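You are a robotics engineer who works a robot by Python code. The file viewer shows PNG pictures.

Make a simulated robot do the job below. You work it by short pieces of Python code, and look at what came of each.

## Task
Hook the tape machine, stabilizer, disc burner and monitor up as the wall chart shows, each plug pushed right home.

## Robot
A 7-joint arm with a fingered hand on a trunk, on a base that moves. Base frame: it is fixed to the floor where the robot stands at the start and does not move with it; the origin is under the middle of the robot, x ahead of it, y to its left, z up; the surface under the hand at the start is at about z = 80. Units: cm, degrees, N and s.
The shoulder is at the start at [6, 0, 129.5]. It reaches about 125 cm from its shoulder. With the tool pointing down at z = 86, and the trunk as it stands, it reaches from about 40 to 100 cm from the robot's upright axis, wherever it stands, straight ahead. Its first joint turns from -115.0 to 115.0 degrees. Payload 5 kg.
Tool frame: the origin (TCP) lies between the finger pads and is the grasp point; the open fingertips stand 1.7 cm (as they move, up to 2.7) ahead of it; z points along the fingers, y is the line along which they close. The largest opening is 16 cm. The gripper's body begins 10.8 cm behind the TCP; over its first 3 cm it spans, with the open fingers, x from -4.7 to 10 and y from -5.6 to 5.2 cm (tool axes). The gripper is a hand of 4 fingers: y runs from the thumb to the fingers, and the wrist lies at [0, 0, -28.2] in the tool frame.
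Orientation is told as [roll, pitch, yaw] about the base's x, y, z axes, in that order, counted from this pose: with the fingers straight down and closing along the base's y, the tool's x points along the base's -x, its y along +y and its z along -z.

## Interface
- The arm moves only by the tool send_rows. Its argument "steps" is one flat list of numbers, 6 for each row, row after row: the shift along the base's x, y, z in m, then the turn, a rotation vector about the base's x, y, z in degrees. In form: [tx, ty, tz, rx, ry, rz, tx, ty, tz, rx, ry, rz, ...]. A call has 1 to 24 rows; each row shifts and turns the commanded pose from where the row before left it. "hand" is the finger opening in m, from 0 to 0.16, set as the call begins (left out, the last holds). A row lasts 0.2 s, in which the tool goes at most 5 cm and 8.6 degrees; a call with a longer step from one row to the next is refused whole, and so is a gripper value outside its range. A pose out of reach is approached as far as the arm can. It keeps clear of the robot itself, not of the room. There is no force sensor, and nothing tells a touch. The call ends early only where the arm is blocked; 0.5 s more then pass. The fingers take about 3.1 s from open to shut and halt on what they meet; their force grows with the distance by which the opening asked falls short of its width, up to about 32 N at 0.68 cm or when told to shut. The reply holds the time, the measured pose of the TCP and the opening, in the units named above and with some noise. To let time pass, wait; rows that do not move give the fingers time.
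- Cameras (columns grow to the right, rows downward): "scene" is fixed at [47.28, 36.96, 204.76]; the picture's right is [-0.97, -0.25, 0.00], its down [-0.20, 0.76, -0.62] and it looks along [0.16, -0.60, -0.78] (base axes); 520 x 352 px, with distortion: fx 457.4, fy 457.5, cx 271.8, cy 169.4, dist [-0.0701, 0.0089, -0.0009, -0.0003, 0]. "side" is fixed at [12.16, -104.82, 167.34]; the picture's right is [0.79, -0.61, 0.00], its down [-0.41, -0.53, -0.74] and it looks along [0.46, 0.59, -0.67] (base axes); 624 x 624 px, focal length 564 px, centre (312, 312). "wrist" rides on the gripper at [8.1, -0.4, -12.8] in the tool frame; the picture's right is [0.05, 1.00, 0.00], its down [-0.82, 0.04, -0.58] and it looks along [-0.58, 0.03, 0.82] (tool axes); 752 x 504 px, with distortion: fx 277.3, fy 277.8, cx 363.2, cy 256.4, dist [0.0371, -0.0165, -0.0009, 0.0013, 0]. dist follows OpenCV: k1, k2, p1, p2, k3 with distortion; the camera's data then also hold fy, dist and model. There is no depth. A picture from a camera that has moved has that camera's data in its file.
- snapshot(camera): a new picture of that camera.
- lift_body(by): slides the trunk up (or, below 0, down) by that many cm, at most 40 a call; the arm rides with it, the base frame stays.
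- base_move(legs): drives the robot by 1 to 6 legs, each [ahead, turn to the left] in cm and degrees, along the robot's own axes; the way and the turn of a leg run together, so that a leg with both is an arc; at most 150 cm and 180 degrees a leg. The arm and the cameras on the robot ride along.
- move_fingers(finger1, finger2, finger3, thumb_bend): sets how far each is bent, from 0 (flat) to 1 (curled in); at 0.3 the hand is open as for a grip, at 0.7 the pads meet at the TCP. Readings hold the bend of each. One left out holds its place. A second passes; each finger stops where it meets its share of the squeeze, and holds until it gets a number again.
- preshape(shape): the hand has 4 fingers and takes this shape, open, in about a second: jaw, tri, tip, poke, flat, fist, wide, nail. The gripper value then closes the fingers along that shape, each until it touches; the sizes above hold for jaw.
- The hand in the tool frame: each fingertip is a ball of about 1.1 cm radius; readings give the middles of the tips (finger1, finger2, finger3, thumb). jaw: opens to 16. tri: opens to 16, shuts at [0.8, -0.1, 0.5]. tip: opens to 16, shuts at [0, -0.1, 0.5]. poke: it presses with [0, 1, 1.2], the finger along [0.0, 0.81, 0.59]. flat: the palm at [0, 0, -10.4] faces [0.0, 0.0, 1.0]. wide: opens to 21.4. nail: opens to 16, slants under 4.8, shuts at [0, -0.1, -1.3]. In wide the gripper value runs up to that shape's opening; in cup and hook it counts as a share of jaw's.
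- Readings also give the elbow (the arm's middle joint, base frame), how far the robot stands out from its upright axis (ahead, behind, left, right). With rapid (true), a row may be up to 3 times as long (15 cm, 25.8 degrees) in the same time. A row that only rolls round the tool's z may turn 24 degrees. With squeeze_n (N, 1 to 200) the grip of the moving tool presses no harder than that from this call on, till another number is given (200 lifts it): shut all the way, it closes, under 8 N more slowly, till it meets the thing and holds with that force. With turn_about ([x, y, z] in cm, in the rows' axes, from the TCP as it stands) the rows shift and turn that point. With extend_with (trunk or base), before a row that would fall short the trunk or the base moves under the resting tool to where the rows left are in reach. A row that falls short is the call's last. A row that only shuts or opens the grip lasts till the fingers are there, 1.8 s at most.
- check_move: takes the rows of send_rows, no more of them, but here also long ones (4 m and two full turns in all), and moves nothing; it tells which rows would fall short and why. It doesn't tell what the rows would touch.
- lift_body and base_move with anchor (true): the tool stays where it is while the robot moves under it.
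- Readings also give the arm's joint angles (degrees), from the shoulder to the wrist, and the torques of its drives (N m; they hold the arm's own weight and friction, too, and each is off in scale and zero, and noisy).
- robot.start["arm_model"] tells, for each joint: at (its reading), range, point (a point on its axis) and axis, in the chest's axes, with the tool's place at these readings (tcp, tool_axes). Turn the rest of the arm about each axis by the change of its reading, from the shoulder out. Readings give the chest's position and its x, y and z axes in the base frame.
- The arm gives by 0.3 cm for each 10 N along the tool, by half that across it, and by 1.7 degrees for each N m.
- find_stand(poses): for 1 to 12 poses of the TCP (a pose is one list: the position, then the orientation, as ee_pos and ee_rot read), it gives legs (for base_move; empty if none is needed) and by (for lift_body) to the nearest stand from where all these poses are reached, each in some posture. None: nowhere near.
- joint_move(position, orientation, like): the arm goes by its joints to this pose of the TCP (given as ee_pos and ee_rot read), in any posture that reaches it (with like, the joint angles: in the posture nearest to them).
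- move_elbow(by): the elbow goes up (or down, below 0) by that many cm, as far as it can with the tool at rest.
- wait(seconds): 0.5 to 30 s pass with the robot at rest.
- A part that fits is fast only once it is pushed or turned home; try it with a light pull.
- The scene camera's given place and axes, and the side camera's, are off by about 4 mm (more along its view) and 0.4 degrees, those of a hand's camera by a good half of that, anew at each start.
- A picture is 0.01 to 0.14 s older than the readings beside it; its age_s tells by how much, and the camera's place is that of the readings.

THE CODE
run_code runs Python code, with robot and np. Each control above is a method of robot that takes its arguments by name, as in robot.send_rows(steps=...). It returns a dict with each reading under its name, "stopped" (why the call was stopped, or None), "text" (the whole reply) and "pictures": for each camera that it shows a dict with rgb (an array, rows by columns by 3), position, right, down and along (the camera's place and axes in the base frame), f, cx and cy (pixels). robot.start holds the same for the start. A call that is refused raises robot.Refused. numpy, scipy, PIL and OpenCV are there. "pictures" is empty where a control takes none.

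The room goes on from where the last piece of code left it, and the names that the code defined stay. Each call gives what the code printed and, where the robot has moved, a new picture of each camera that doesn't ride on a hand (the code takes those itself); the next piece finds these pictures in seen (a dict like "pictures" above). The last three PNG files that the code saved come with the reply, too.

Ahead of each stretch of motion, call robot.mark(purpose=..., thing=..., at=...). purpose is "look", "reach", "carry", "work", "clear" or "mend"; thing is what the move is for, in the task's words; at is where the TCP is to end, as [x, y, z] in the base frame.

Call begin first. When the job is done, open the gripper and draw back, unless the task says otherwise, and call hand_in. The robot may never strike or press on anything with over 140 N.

Request:
begin()

```text
The code runs in /workdir/runs/start0.
clock: 0.0
ee_pos: [41.06, -61.13, 120.9]
ee_rot: [0.0, -0.1, 0.0]
grip_width: 16.01
shape: jaw
bend: [0.3, 0.3, 0.3, 0.3]
fingertips: [[2.95, 8.98, 0.74], [0.02, 9.05, 0.78], [-2.94, 8.95, 0.67], [0.01, -9.17, 0.44]]
joint angles: [77.5, 32.9, 24.5, 91.7, -15.2, 58.8, -138.5]
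joint torques: [-0.67, -40.68, 6.15, -14.12, 0.12, 0.01, -0.02]
elbow: [14.34, -29.34, 169.12]
trunk travel left (down, up): [-65.0, 34.0]
robot x, y, heading: [0.28, -0.21, 0.1]
stands out: [47.7, 31.0, 35.0, 72.0]
chest position: [-0.07, -0.01, 129.47]
chest axes: [[1.0, 0.0, 0.0], [0.0, 1.0, 0.0002], [0.0, -0.0002, 1.0]]
at 0 s; pictures: scene, side
```

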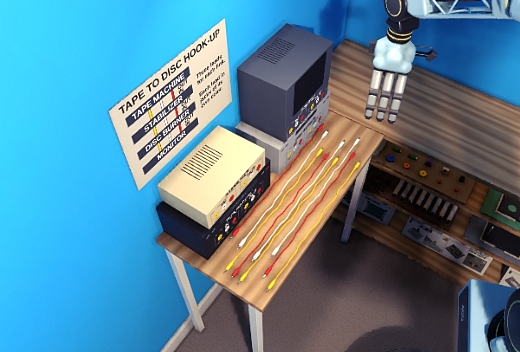

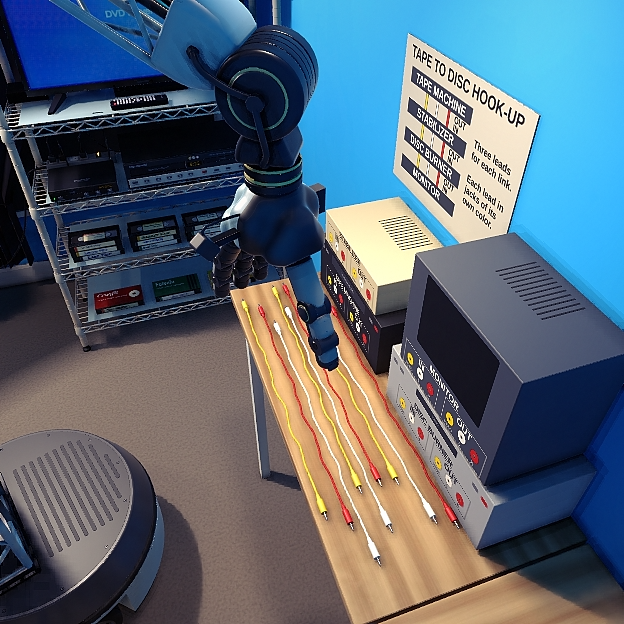

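```python
import numpy as np, cv2, json
from PIL import Image
print(robot.start.keys())
print(robot.start['arm_model'])
for k,v in robot.start['pictures'].items():
    print(k,{a:b for a,b in v.items() if a!='rgb'})
w=robot.snapshot(camera='wrist')
print(w.keys()); print(w['text'])
p=w['pictures']['wrist']; print({a:b for a,b in p.items() if a!='rgb'})
Image.fromarray(p['rgb']).resize((1504,1008),Image.LANCZOS).save('w.png')
Image.fromarray(robot.start['pictures']['scene']['rgb']).crop((90,0,420,352)).resize((1320,1408),Image.LANCZOS).save('sc.png')
Image.fromarray(robot.start['pictures']['side']['rgb']).crop((220,180,624,624)).resize((1414,1554),Image.LANCZOS).save('sd.png')
```

```text
dict_keys(['stopped', 'text', 'clock', 'ee_pos', 'ee_rot', 'grip_width', 'shape', 'bend', 'fingertips', 'joint angles', 'joint torques', 'elbow', 'trunk travel left (down, up)', 'robot x, y, heading', 'stands out', 'chest position', 'chest axes', 'pictures', 'arm_model'])
{'at': [77.48, 32.86, 24.55, 91.68, -15.22, 58.77, -138.47], 'range': [[-112.0, 112.0], [-18.0, 155.0], [-147.0, 147.0], [2.0, 147.0], [-164.0, 164.0], [-115.0, 115.0], [-172.0, 172.0]], 'point': [[6.0, 0.02, -9.99], [6.0, 0.02, 0.01], [7.76, -7.91, 12.59], [14.33, -29.24, 39.81], [23.28, -41.05, 35.74], [41.06, -61.11, 19.52], [41.07, -61.11, 12.52]], 'axis': [[0.0, -0.0002, -1.0], [0.9762, 0.2167, 0.0], [0.1176, -0.5295, 0.8401], [0.8124, 0.5378, 0.2253], [0.5675, -0.6402, -0.5179], [0.7486, 0.663, 0.0008], [0.001, 0.0, -1.0]], 'slides': [False, False, False, False, False, False, False], 'tcp': [41.09, -61.11, -8.66], 'tool_axes': [[-1.0, 0.0001, -0.001], [0.0001, 1.0, 0.0], [0.001, 0.0, -1.0]]}
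scene {'position': array([ 47.28,  36.96, 204.76]), 'right': array([-0.9674, -0.2534,  0.    ]), 'down': array([-0.1984,  0.7576, -0.6219]), 'along': array([ 0.1576, -0.6016, -0.7831]), 'f': 457.4, 'cx': 271.8, 'cy': 169.4, 'fy': 457.5, 'dist': array([-0.0701,  0.0089, -0.0009, -0.0003,  0.    ]), 'model': 'radial', 'age_s': 0.109}
wrist {'position': array([ 32.86, -61.58, 133.64]), 'right': array([-5.300e-02,  9.986e-01,  9.000e-04]), 'down': array([0.8148, 0.0427, 0.5781]), 'along': array([ 0.5772,  0.0314, -0.816 ]), 'f': 277.3, 'cx': 363.2, 'cy': 256.4, 'fy': 277.8, 'dist': array([ 0.0371, -0.0165, -0.0009,  0.0013,  0.    ]), 'model': 'radial', 'age_s': 0.11}
side {'position': array([  12.16, -104.82,  167.34]), 'right': array([ 0.7891, -0.6142,  0.    ]), 'down': array([-0.4113, -0.5284, -0.7427]), 'along': array([ 0.4562,  0.586 , -0.6697]), 'f': 563.7, 'cx': 312.0, 'cy': 312.0, 'age_s': 0.107}
dict_keys(['stopped', 'text', 'taken', 'pictures'])
taken
{'position': array([ 32.86, -61.58, 133.64]), 'right': array([-5.300e-02,  9.986e-01,  9.000e-04]), 'down': array([0.8148, 0.0427, 0.5781]), 'along': array([ 0.5772,  0.0314, -0.816 ]), 'f': 277.3, 'cx': 363.2, 'cy': 256.4, 'fy': 277.8, 'dist': array([ 0.0371, -0.0165, -0.0009,  0.0013,  0.    ]), 'model': 'radial', 'age_s': 0.11}
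at 0 s; pictures: w.png, sc.png, sd.png
```

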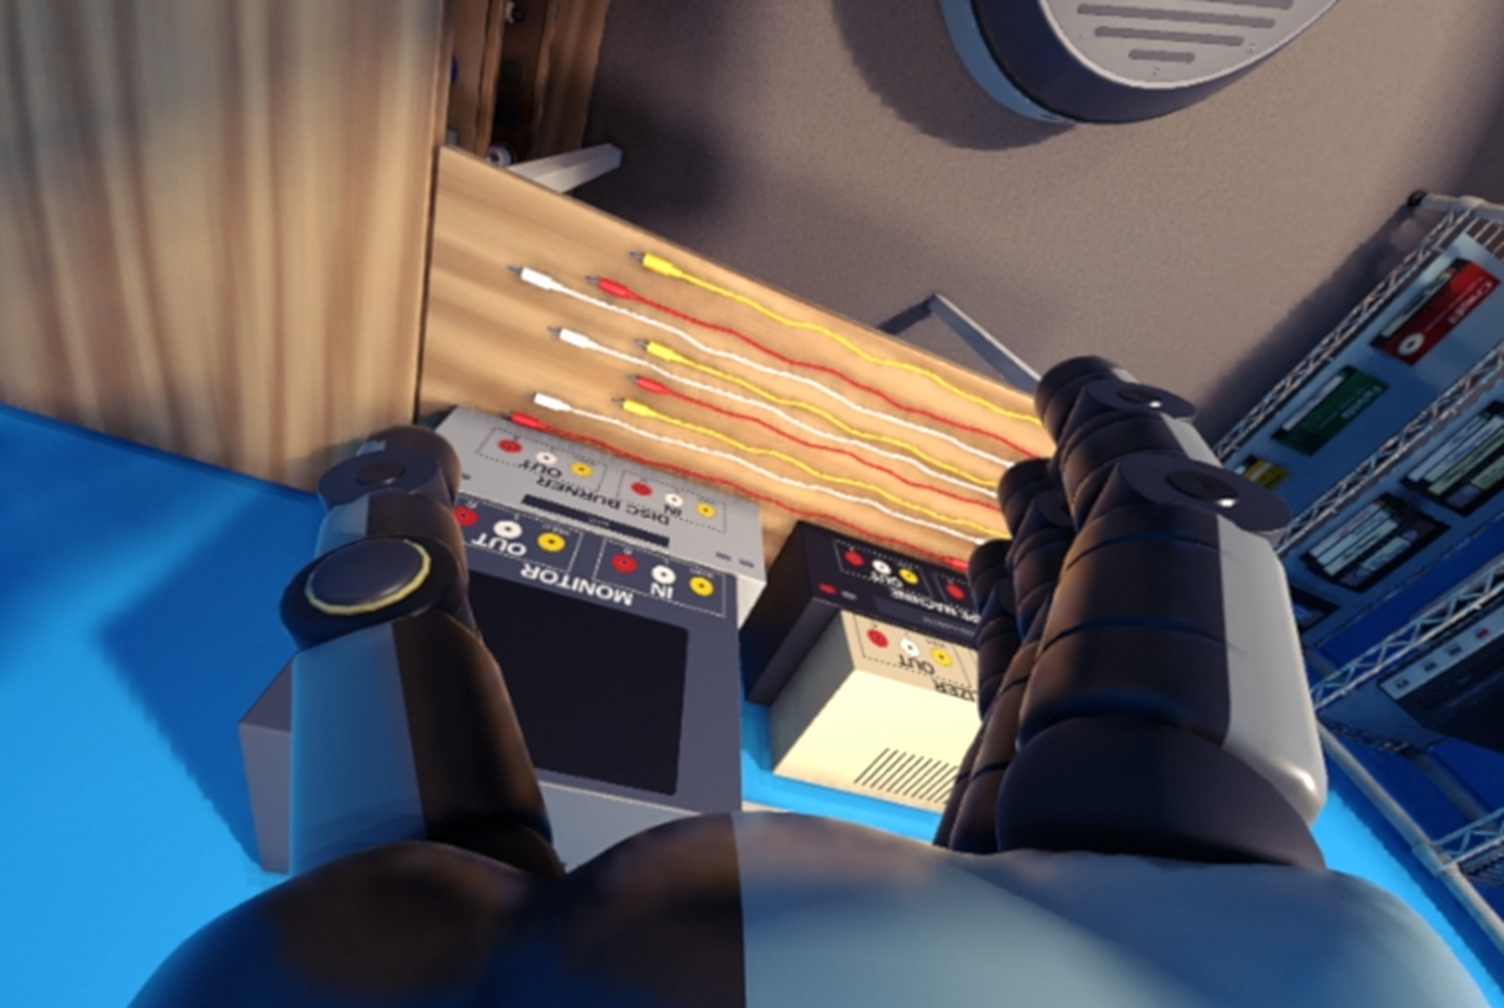

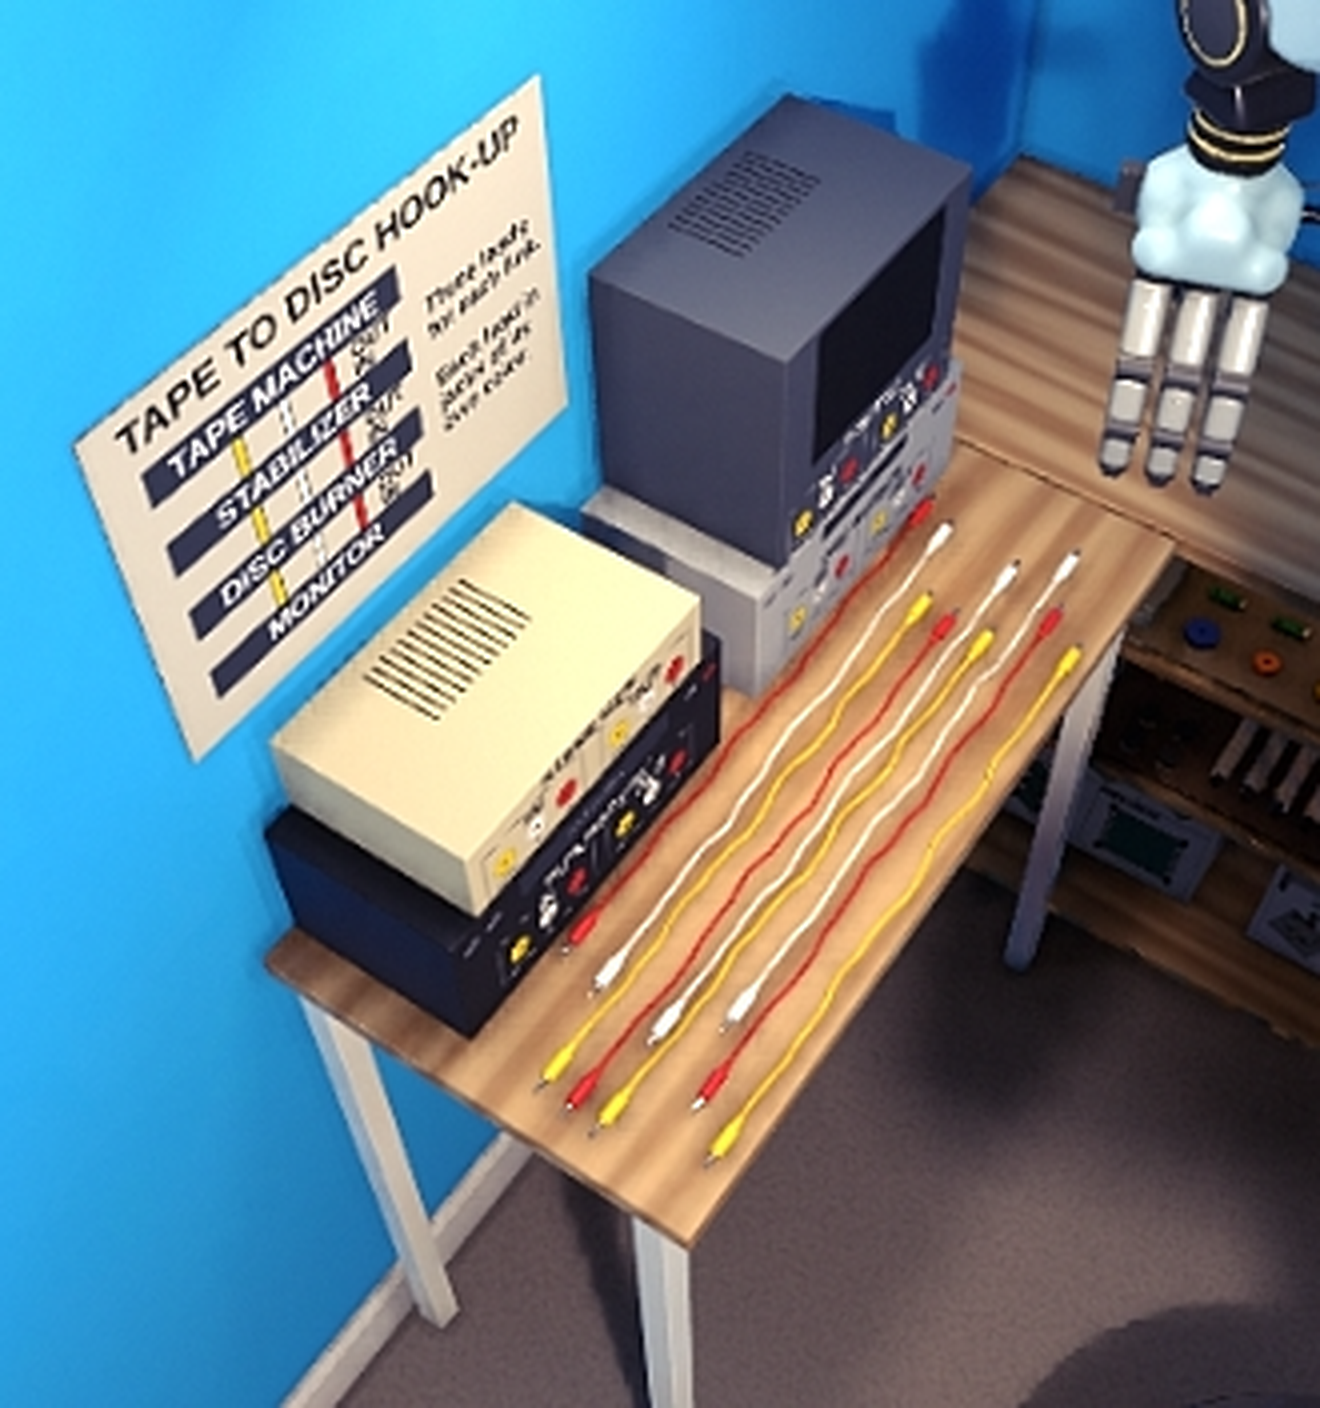

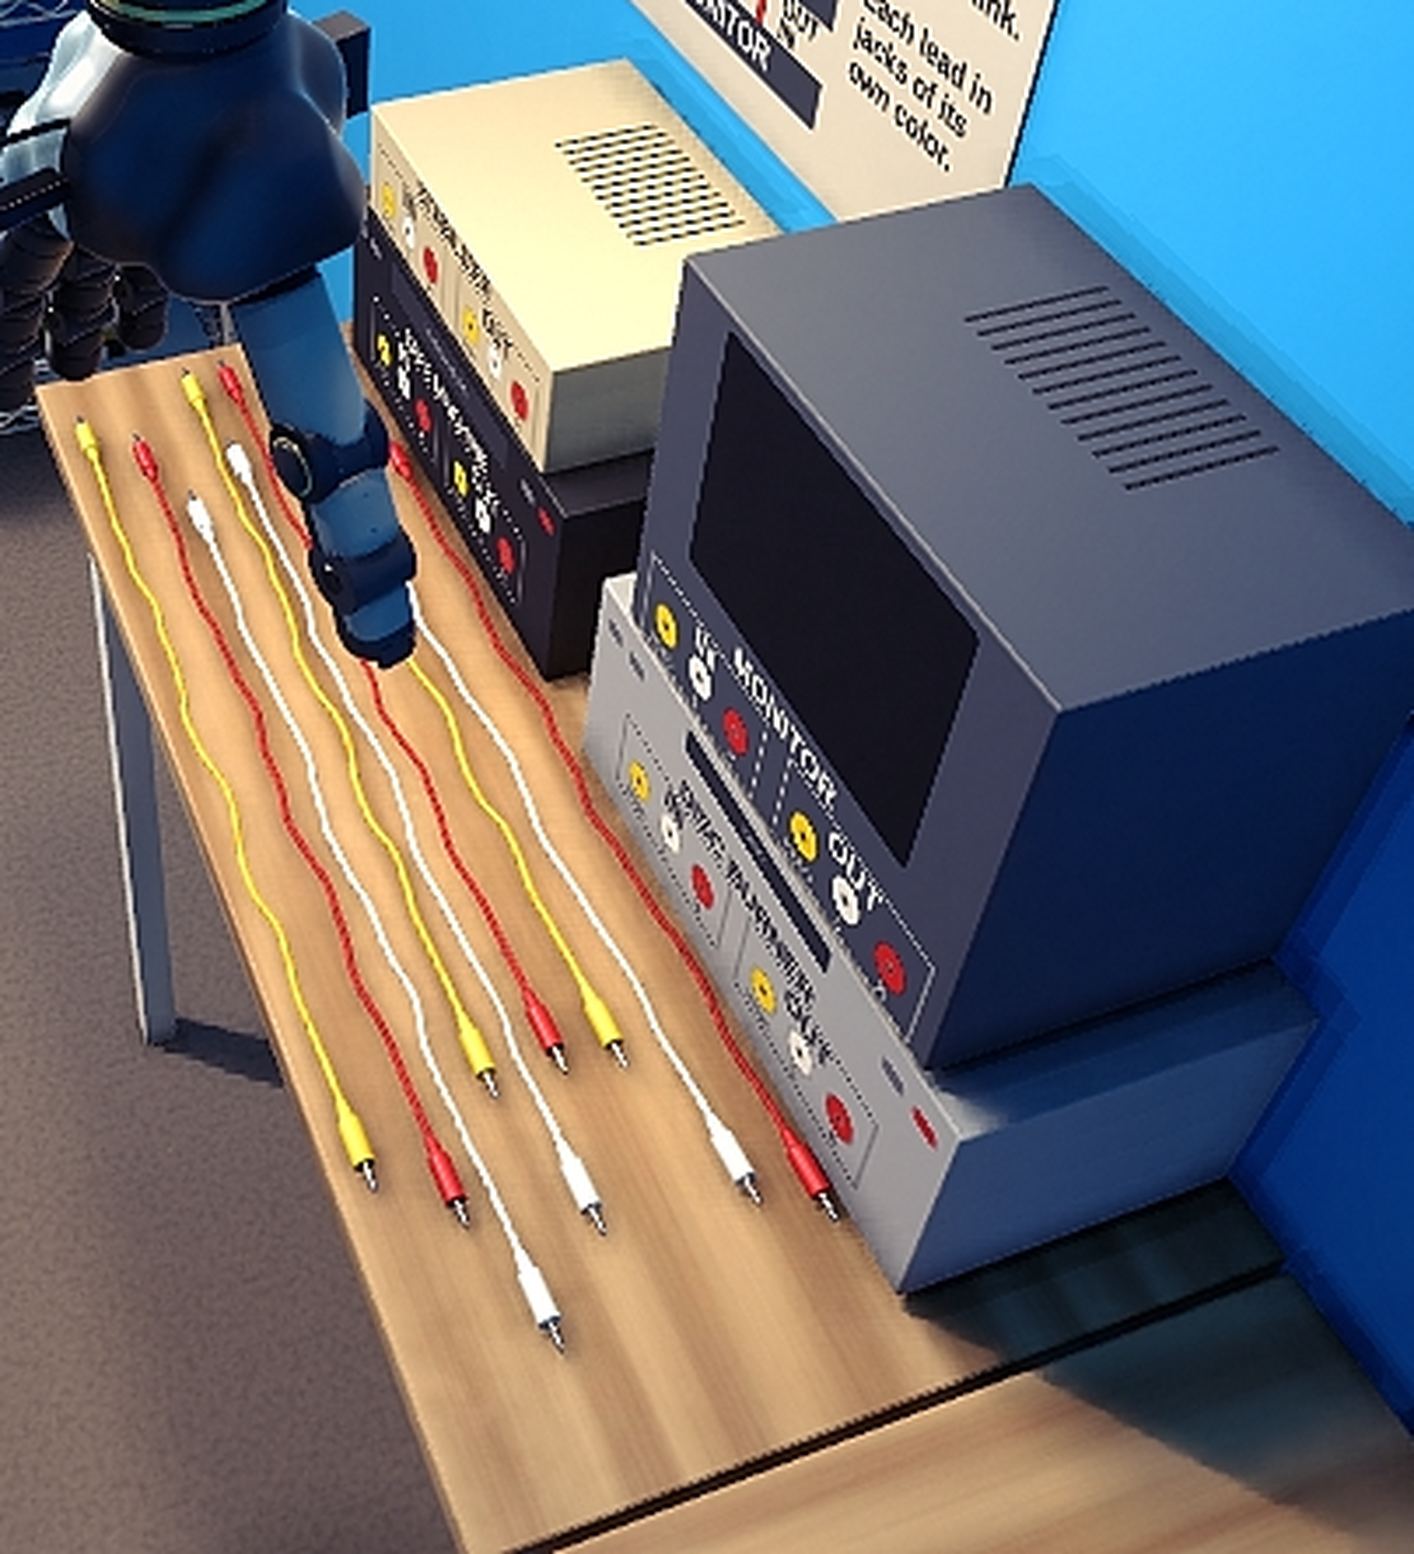

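```python
def snap(cam,n=1):
    acc=None
    for i in range(n):
        p=robot.snapshot(camera=cam)['pictures'][cam]
        acc=p['rgb'].astype(float) if acc is None else acc+p['rgb']
    p=dict(p); p['rgb']=np.clip(acc/n+.5,0,255).astype(np.uint8); return p
S0={c:snap(c,6) for c in ['scene','side','wrist']}
def crop(p,box,s,name,grid=None):
    im=Image.fromarray(p['rgb'] if isinstance(p,dict) else p).crop(box)
    im=im.resize((int(im.width*s),int(im.height*s)),Image.BICUBIC)
    if grid:
        from PIL import ImageDraw
        d=ImageDraw.Draw(im)
        for x in range((box[0]//grid+1)*grid,box[2],grid):
            X=(x-box[0]+.5)*s; d.line([(X,0),(X,8)],fill=(0,255,0)); d.text((X+2,8),str(x),fill=(0,255,0))
        for y in range((box[1]//grid+1)*grid,box[3],grid):
            Y=(y-box[1]+.5)*s; d.line([(0,Y),(8,Y)],fill=(0,255,0)); d.text((10,Y-5),str(y),fill=(0,255,0))
    im.save(name); return im
crop(S0['side'],(385,25,550,245),6,'a.png')
crop(S0['scene'],(100,10,240,200),7,'b.png')
```

```text
at 0 s; pictures: a.png, b.png
```

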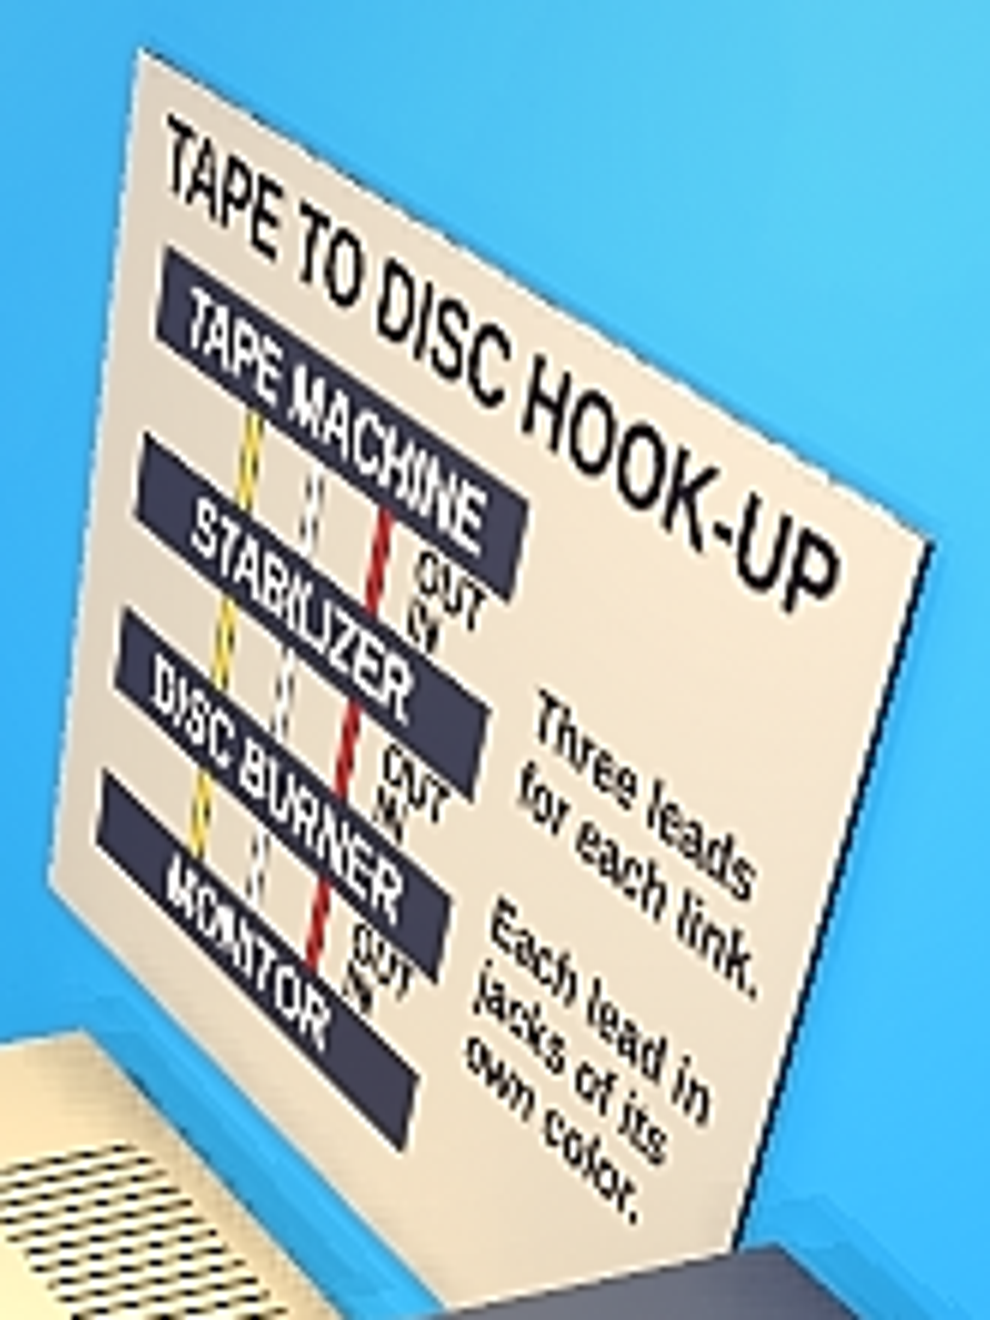

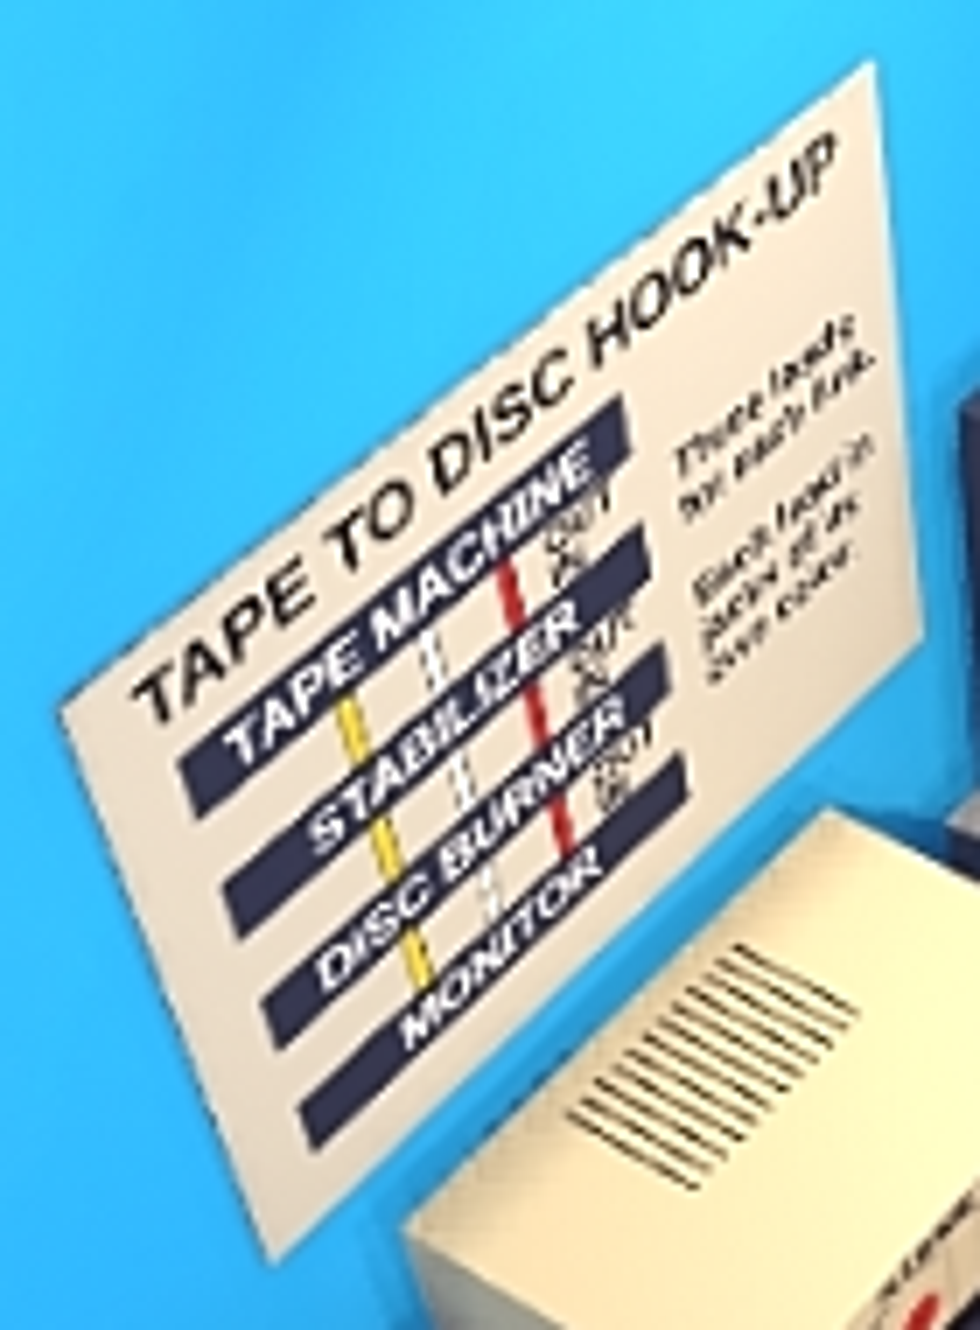

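```python
from scipy.spatial.transform import Rotation as Rot
from scipy.optimize import least_squares
def Kd(p):
    K=np.array([[p['f'],0,p['cx']],[0,p.get('fy',p['f']),p['cy']],[0,0,1.]])
    return K,np.array(p.get('dist',np.zeros(5)),float)
def Rc(p):
    M=np.array([p['right'],p['down'],p['along']],float)
    u,s,vt=np.linalg.svd(M); return u@vt
def proj(p,X):
    X=np.atleast_2d(np.array(X,float)); K,d=Kd(p)
    Xc=(X-p['position'])@Rc(p).T
    x=Xc[:,0]/Xc[:,2]; y=Xc[:,1]/Xc[:,2]; r2=x*x+y*y
    k=1+d[0]*r2+d[1]*r2*r2+d[4]*r2**3
    xd=x*k+2*d[2]*x*y+d[3]*(r2+2*x*x); yd=y*k+d[2]*(r2+2*y*y)+2*d[3]*x*y
    return np.c_[K[0,0]*xd+K[0,2],K[1,1]*yd+K[1,2]]
def ray(p,uv):
    K,d=Kd(p)
    n=cv2.undistortPointsIter(np.array(uv,float).reshape(-1,1,2),K,d,None,None,(3,50,1e-9)).reshape(-1,2)
    v=np.c_[n,np.ones(len(n))]@Rc(p); v/=np.linalg.norm(v,axis=1)[:,None]
    return v if np.ndim(uv)>1 else v[0]
def onz(p,uv,z):
    v=ray(p,uv); t=(z-p['position'][2])/v[...,2]; return p['position']+v*np.asarray(t)[...,None]
def tri(obs):
    A=np.zeros((3,3));b=np.zeros(3)
    for p,uv in obs:
        v=ray(p,uv);M=np.eye(3)-np.outer(v,v);A+=M;b+=M@p['position']
    X=np.linalg.solve(A,b)
    return X,[np.round(proj(p,X)[0]-uv,1) for p,uv in obs]
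np.set_printoptions(precision=2,suppress=True,linewidth=160)
crop(S0['side'],(380,330,510,560),6,'a.png',10)
crop(S0['side'],(310,200,400,380),8,'b.png',10)
crop(S0['scene'],(195,80,345,270),8,'c.png',10)
```

```text
at 0 s; pictures: a.png, b.png, c.png
```

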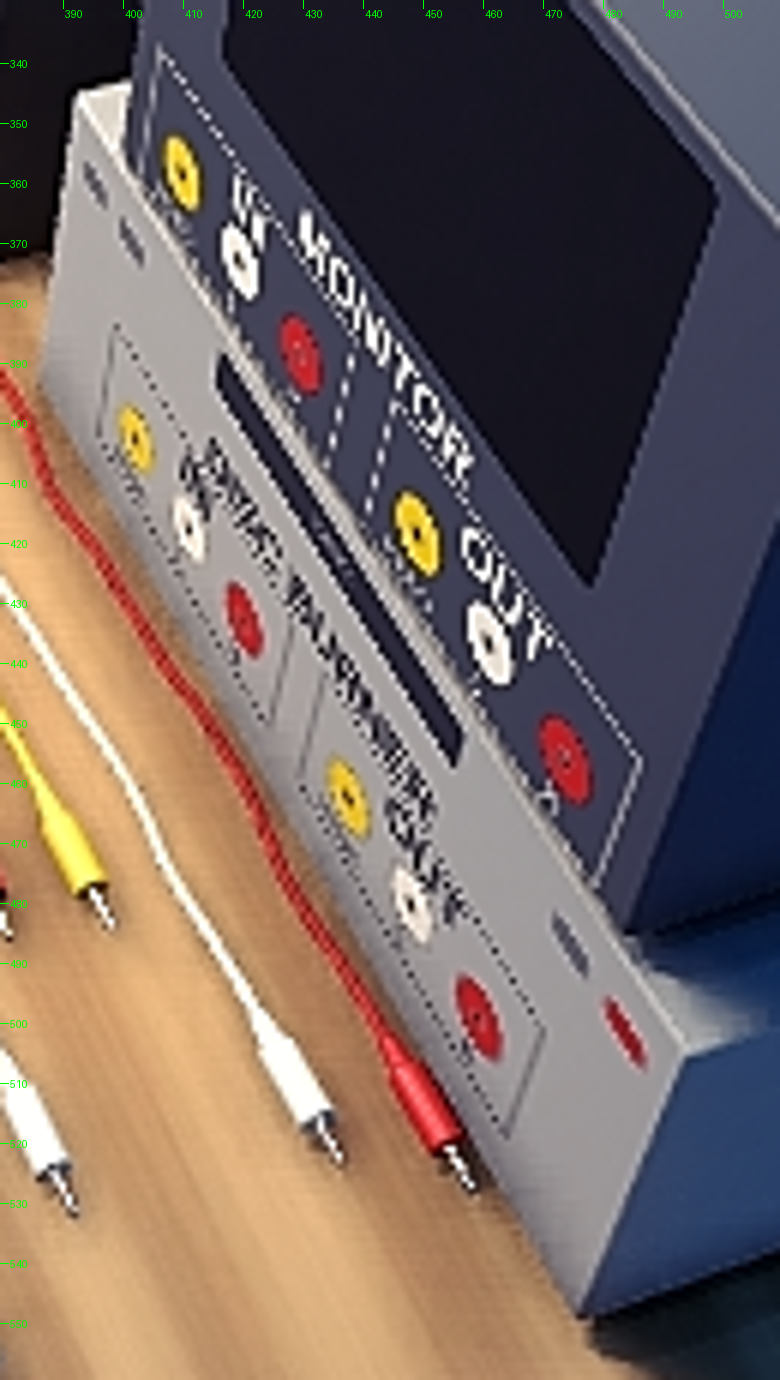

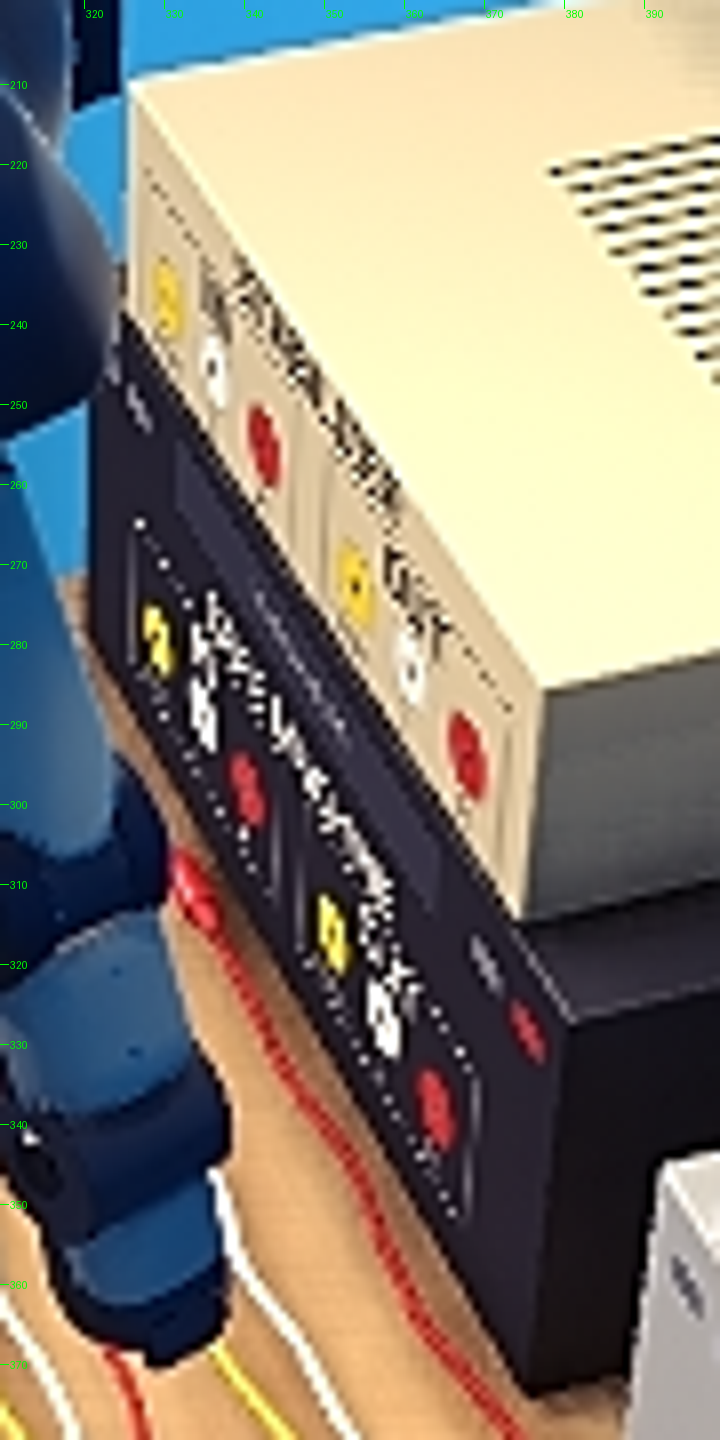

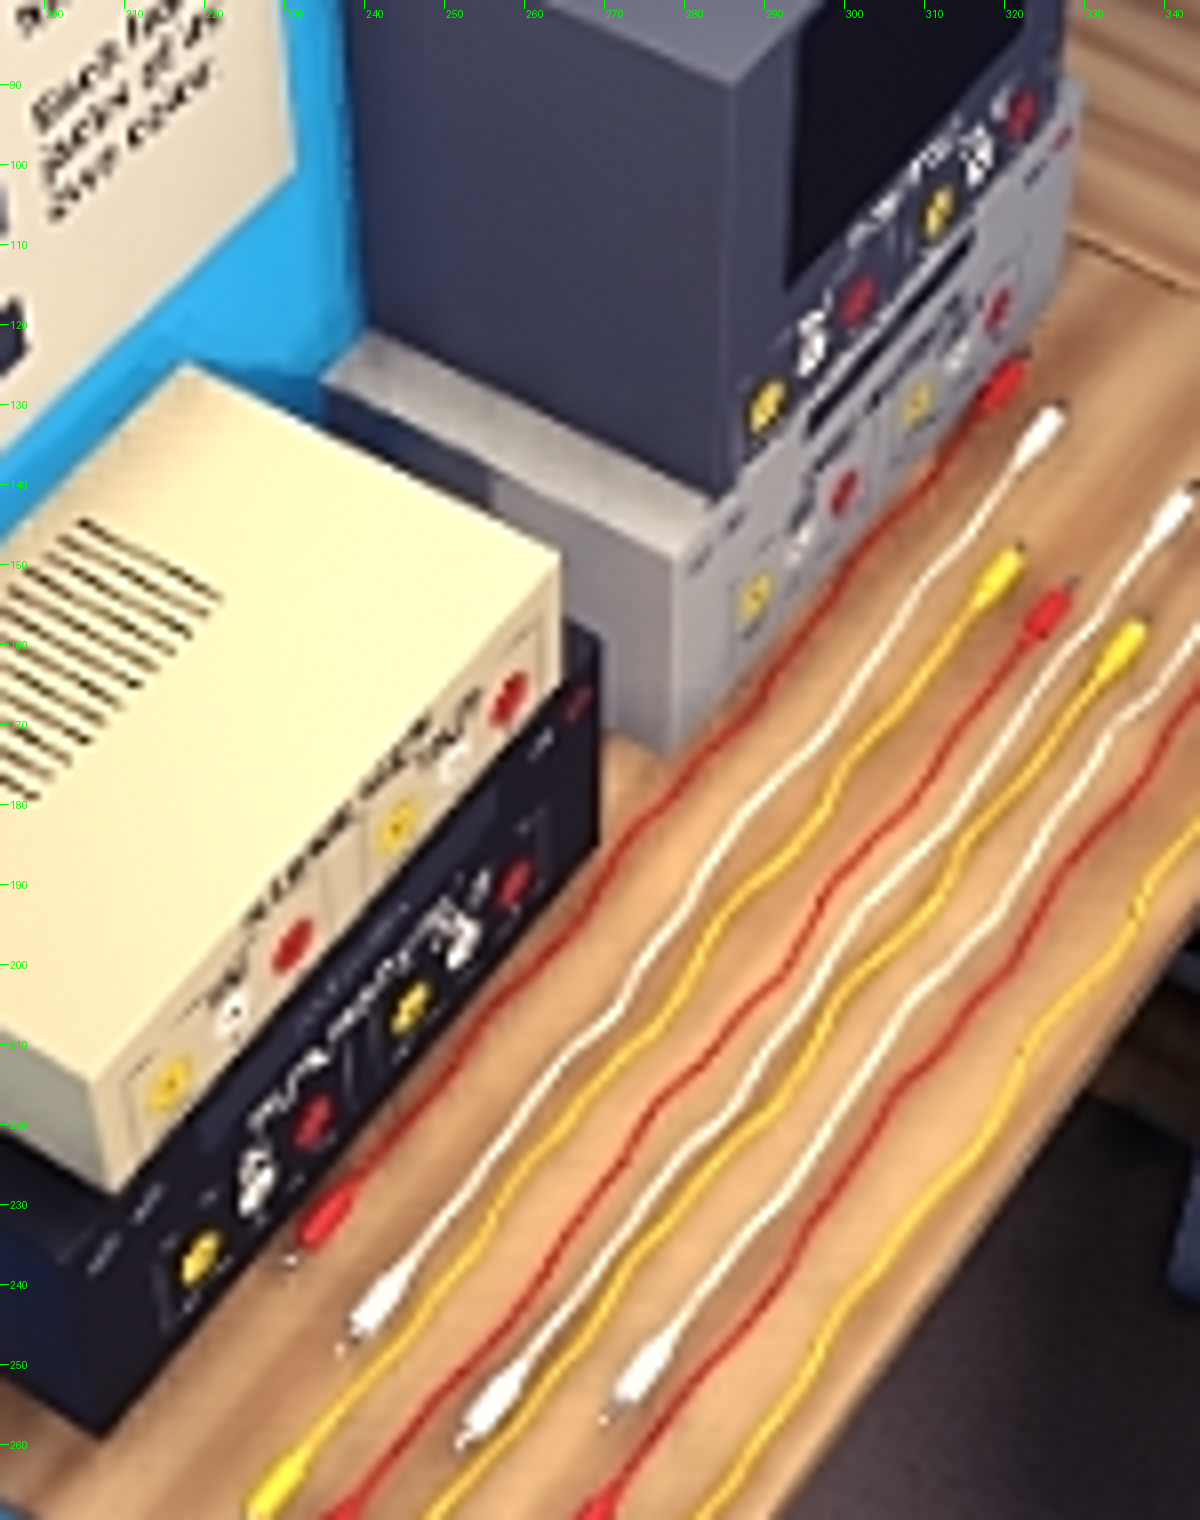

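```python
def A(x,y): return (380+x/6-.5,330+y/6-.5)
def B(x,y): return (310+x/8-.5,200+y/8-.5)
def C(x,y): return (195+x/8-.5,80+y/8-.5)
def W(x,y): return (x/2-.5,y/2-.5)
obs={
'MI_y':dict(side=A(182,174),scene=C(765,407),wrist=W(700,586)),
'MI_w':dict(side=A(240,262),scene=C(811,355),wrist=W(663,574)),
'MI_r':dict(side=A(301,354),scene=C(857,302),wrist=W(623,562)),
'MO_y':dict(side=A(417,533),scene=C(937,211),wrist=W(551,541)),
'MO_w':dict(side=A(490,643),wrist=W(507,528)),
'MO_r':dict(side=A(565,759),scene=C(1020,115)),
'BI_y':dict(side=A(135,439),scene=C(755,596),wrist=W(707,509)),
'BI_w':dict(side=A(190,529),wrist=W(674,499)),
'BI_r':dict(side=A(244,620),scene=C(843,493),wrist=W(641,489)),
'BO_y':dict(side=A(348,797),scene=C(917,403),wrist=W(581,469)),
'BO_w':dict(side=A(412,904),wrist=W(546,457)),
'BO_r':dict(side=A(478,1018),scene=C(998,309),wrist=W(509,446)),
'SI_y':dict(side=B(168,298),scene=C(168,1085)),
'SI_w':dict(side=B(214,369),scene=C(231,1013)),
'SI_r':dict(side=B(264,445),scene=C(292,947)),
'SO_y':dict(side=B(356,587),scene=C(398,827),wrist=W(941,656)),
'SO_w':dict(side=B(411,672),scene=C(455,762),wrist=W(909,647)),
'SO_r':dict(side=B(467,757),scene=C(510,700),wrist=W(877,638)),
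'TI_y':dict(side=B(157,640),scene=C(200,1258)),
'TI_r':dict(side=B(247,790),scene=C(313,1122),wrist=W(955,592)),
'TO_y':dict(side=B(333,935),scene=C(410,1006),wrist=W(908,576)),
'TO_w':dict(side=B(384,1022),scene=C(460,945),wrist=W(881,567)),
'TO_r':dict(side=B(435,1108),scene=C(513,883),wrist=W(854,558)),
'S_tfl':dict(side=B(130,84),scene=C(92,1075)),
'S_tfr':dict(side=B(543,688),scene=C(558,553),wrist=W(857,671)),
'T_bfr':dict(side=B(530,1396),scene=C(600,845)),
'B_tfl':dict(side=A(78,95),scene=C(677,556),wrist=W(765,581)),
'B_bfl':dict(side=A(40,395),scene=C(673,752)),
'B_tfr':dict(side=A(690,1055),scene=C(1083,92)),
}
P={}
for k,o in obs.items():
    X,r=tri([(S0[c],np.array(uv)) for c,uv in o.items()]);P[k]=X
    print(k,X,r)
```

```text
MI_y [ 66.88 -62.5   96.79] [array([ 2. , -2.8]), array([1. , 1.5]), array([-1.7, -0.4])]
MI_w [ 65.76 -65.84  96.71] [array([ 1.9, -2.7]), array([0.9, 1.6]), array([-1.9, -0.2])]
MI_r [ 64.58 -69.26  96.73] [array([ 1.9, -2.5]), array([0.9, 1.6]), array([-1.9,  0.1])]
MO_y [ 62.5  -75.26  96.8 ] [array([ 1.9, -2.9]), array([0.7, 1.7]), array([-2.6, -0.1])]
MO_w [ 61.54 -78.54  96.08] [array([ 1. , -1.4]), array([-0.1, -1.6])]
MO_r [ 60.13 -82.36  96.84] [array([ 3.2, -1.8]), array([1.1, 1.1])]
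BI_y [ 66.84 -62.41  84.91] [array([ 1.8, -3.1]), array([1.2, 1.9]), array([-2.3, -0. ])]
BI_w [ 66.11 -65.54  83.72] [array([ 1.2, -1.5]), array([-0. , -1.6])]
BI_r [ 64.58 -69.28  84.88] [array([ 2., -3.]), array([0.9, 1.6]), array([-2. , -0.4])]
BO_y [ 62.52 -75.33  84.88] [array([ 2.2, -3.1]), array([0.9, 1.7]), array([-2.3, -0.3])]
BO_w [ 61.63 -78.53  83.81] [array([ 1.2, -1.4]), array([ 0. , -1.5])]
BO_r [ 60.21 -82.14  84.84] [array([ 2.3, -3.2]), array([0.7, 1.6]), array([-2.4, -0.7])]
SI_y [ 79.5  -25.88  96.68] [array([ 2.6, -1.5]), array([1.7, 1.6])]
SI_w [ 78.31 -29.29  96.72] [array([ 2.6, -1.6]), array([1.7, 1.6])]
SI_r [ 77.17 -32.65  96.61] [array([ 2.5, -1.5]), array([1.5, 1.4])]
SO_y [ 74.99 -38.56  96.77] [array([ 1.6, -2.4]), array([1.5, 1.7]), array([-1.7, -0.1])]
SO_w [ 73.82 -41.99  96.78] [array([ 1.7, -2.5]), array([1.4, 1.6]), array([-1.6, -0.2])]
SO_r [ 72.67 -45.34  96.83] [array([ 1.7, -2.5]), array([1.3, 1.5]), array([-1.5, -0.3])]
TI_y [ 79.44 -25.92  84.66] [array([ 2.6, -1.4]), array([1.7, 1.5])]
TI_r [ 77.1  -32.53  84.92] [array([ 1.9, -2.7]), array([1.6, 1.6]), array([-1.5, -0.6])]
TO_y [ 75.03 -38.6   84.89] [array([ 1.9, -2.6]), array([1.6, 1.7]), array([-1.5, -0.3])]
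TO_w [ 73.95 -41.96  84.77] [array([ 2. , -2.7]), array([1.6, 1.7]), array([-1.5, -0.3])]
TO_r [ 72.72 -45.34  84.89] [array([ 2. , -2.6]), array([1.5, 1.7]), array([-1.5, -0.1])]
S_tfl [ 80.59 -22.73 101.57] [array([ 2.6, -1.6]), array([1.8, 1.7])]
S_tfr [ 71.58 -48.59 101.79] [array([ 1.6, -3.2]), array([1.4, 2. ]), array([-2.5, -0.2])]
T_bfr [ 70.85 -51.66  80.15] [array([ 2.4, -1.3]), array([1.3, 1.1])]
B_tfl [ 68.92 -56.38  93.76] [array([ 1.4, -2.3]), array([1.2, 1.7]), array([-2. ,  0.4])]
B_bfl [ 68.87 -57.13  80.17] [array([ 3.5, -1.9]), array([1.7, 1.5])]
B_tfr [ 58.2  -88.45  93.47] [array([ 2.5, -1.3]), array([0.8, 0.8])]
at 0 s; pictures: none, as the robot has not moved
```

```python
def adj(p,d):
    q=dict(p); R=Rot.from_rotvec(np.radians(d[3:6])).as_matrix()
    q['position']=p['position']+d[:3]
    for k in ('right','down','along'): q[k]=R@p[k]
    return q
keys=list(obs)
def res(x):
    cams={c:adj(S0[c],x[6*i:6*i+6]) for i,c in enumerate(['scene','side','wrist'])}
    r=[]
    for j,k in enumerate(keys):
        X=x[18+3*j:21+3*j]
        for c,uv in obs[k].items(): r+=list((proj(cams[c],X)[0]-uv)/0.4)
    for i,(sp,sr) in enumerate([(.4,.3),(.4,.3),(.2,.2)]):
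        r+=list(x[6*i:6*i+3]/sp)+list(x[6*i+3:6*i+6]/sr)
    return np.array(r)
x0=np.r_[np.zeros(18),np.concatenate([P[k] for k in keys])]
sol=least_squares(res,x0,loss='soft_l1')
print(sol.x[:18].reshape(3,6), np.sqrt(np.mean(sol.fun**2)))
CAL={c:sol.x[6*i:6*i+6] for i,c in enumerate(['scene','side','wrist'])}
P={k:sol.x[18+3*j:21+3*j] for j,k in enumerate(keys)}
J=np.array([P[k] for k in keys if k[1] in 'IO'])
c0=J.mean(0);u_,s_,vt=np.linalg.svd(J[:,:2]-c0[:2]);u=vt[0]*np.sign(-vt[0][1]);print(u,np.degrees(np.arctan2(u[1],u[0])),c0)
# desk frame: a into the wall, b to the left, z up
TH=np.degrees(np.arctan2(u[1],u[0]))+90
RD=Rot.from_euler('z',TH,degrees=True).as_matrix(); OD=np.array([c0[0],c0[1],0])
def toD(X): return (np.array(X)-OD)@RD
def frD(X): return np.array(X)@RD.T+OD
for k in keys: print(k,P[k],toD(P[k]))
def rect(p,z,a=(-35,10),b=(-50,50),s=14):
    bb,aa=np.meshgrid(np.arange(b[1],b[0],-1/s),np.arange(a[1],a[0],-1/s))
    X=frD(np.c_[aa.ravel(),bb.ravel(),np.full(aa.size,z)])
    uv=proj(p,X).astype(np.float32).reshape(aa.shape+(2,))
    im=cv2.remap(p['rgb'],uv[...,0],uv[...,1],cv2.INTER_CUBIC)
    for bv in range(int(np.ceil(b[0]/5))*5,int(b[1])+1,5):
        x=int((b[1]-bv)*s);cv2.line(im,(x,0),(x,8),(0,255,0),1);cv2.putText(im,str(bv),(x+2,20),0,.4,(0,255,0),1)
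    for av in range(int(np.ceil(a[0]/5))*5,int(a[1])+1,5):
        y=int((a[1]-av)*s);cv2.line(im,(0,y),(8,y),(0,255,0),1);cv2.putText(im,str(av),(10,y+4),0,.4,(0,255,0),1)
    return im
ims=[rect(adj(S0[c],CAL[c]),80.6,a=(-30,5),s=16) for c in ['scene','side','wrist']]
Image.fromarray(np.vstack(ims)).save('a.png')
```

```text
[[-0.06  0.13 -0.04  0.22  0.25  0.18]
 [-0.01  0.11 -0.14  0.1  -0.38 -0.08]
 [ 0.02 -0.06  0.04 -0.08  0.05 -0.05]] 0.4402400534832612
[-0.32 -0.95] -108.80978009169507 [ 69.67 -54.74  90.84]
MI_y [ 67.09 -62.3   96.58] [-0.   -7.99 96.58]
MI_w [ 65.97 -65.65  96.49] [  0.02 -11.52  96.49]
MI_r [ 64.76 -69.08  96.55] [ -0.02 -15.16  96.55]
MO_y [ 62.7  -75.08  96.56] [ -0.04 -21.51  96.56]
MO_w [ 61.54 -78.54  96.54] [ -0.02 -25.15  96.54]
MO_r [ 60.39 -81.93  96.52] [ -0.01 -28.73  96.52]
BI_y [ 67.09 -62.18  84.55] [-0.04 -7.87 84.55]
BI_w [ 66.05 -65.65  84.39] [  0.09 -11.49  84.39]
BI_r [ 64.8  -69.08  84.6 ] [  0.02 -15.15  84.6 ]
BO_y [ 62.72 -75.13  84.59] [ -0.01 -21.55  84.59]
BO_w [ 61.59 -78.53  84.49] [  0.03 -25.12  84.49]
BO_r [ 60.39 -81.96  84.57] [ -0.01 -28.76  84.57]
SI_y [ 79.67 -25.36  96.69] [-0.   31.03 96.69]
SI_w [ 78.49 -28.77  96.71] [-0.02 27.43 96.71]
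SI_r [ 77.37 -32.14  96.59] [ 0.01 23.88 96.59]
SO_y [ 75.26 -38.25  96.56] [-0.03 17.41 96.56]
SO_w [ 74.09 -41.7   96.57] [-0.02 13.77 96.57]
SO_r [ 72.93 -45.07  96.63] [-0.03 10.2  96.63]
TI_y [ 79.63 -25.38  84.67] [-0.04 31.01 84.67]
TI_r [ 77.38 -32.19  84.67] [ 0.03 23.82 84.67]
TO_y [ 75.3  -38.29  84.63] [ 0.02 17.38 84.63]
TO_w [ 74.21 -41.66  84.5 ] [ 0.08 13.84 84.5 ]
TO_r [ 72.97 -45.05  84.62] [-0.   10.24 84.62]
S_tfl [ 80.76 -22.22 101.59] [  0.01  34.36 101.59]
S_tfr [ 71.86 -48.31 101.57] [ -0.     6.79 101.57]
T_bfr [ 71.13 -51.14  80.02] [ 0.22  3.88 80.02]
B_tfl [ 69.19 -56.14  93.52] [-0.   -1.48 93.52]
B_bfl [ 69.03 -56.59  79.97] [-0.   -1.96 79.97]
B_tfr [ 58.56 -88.07  93.15] [  0.23 -35.13  93.15]
at 0 s; pictures: a.png
```

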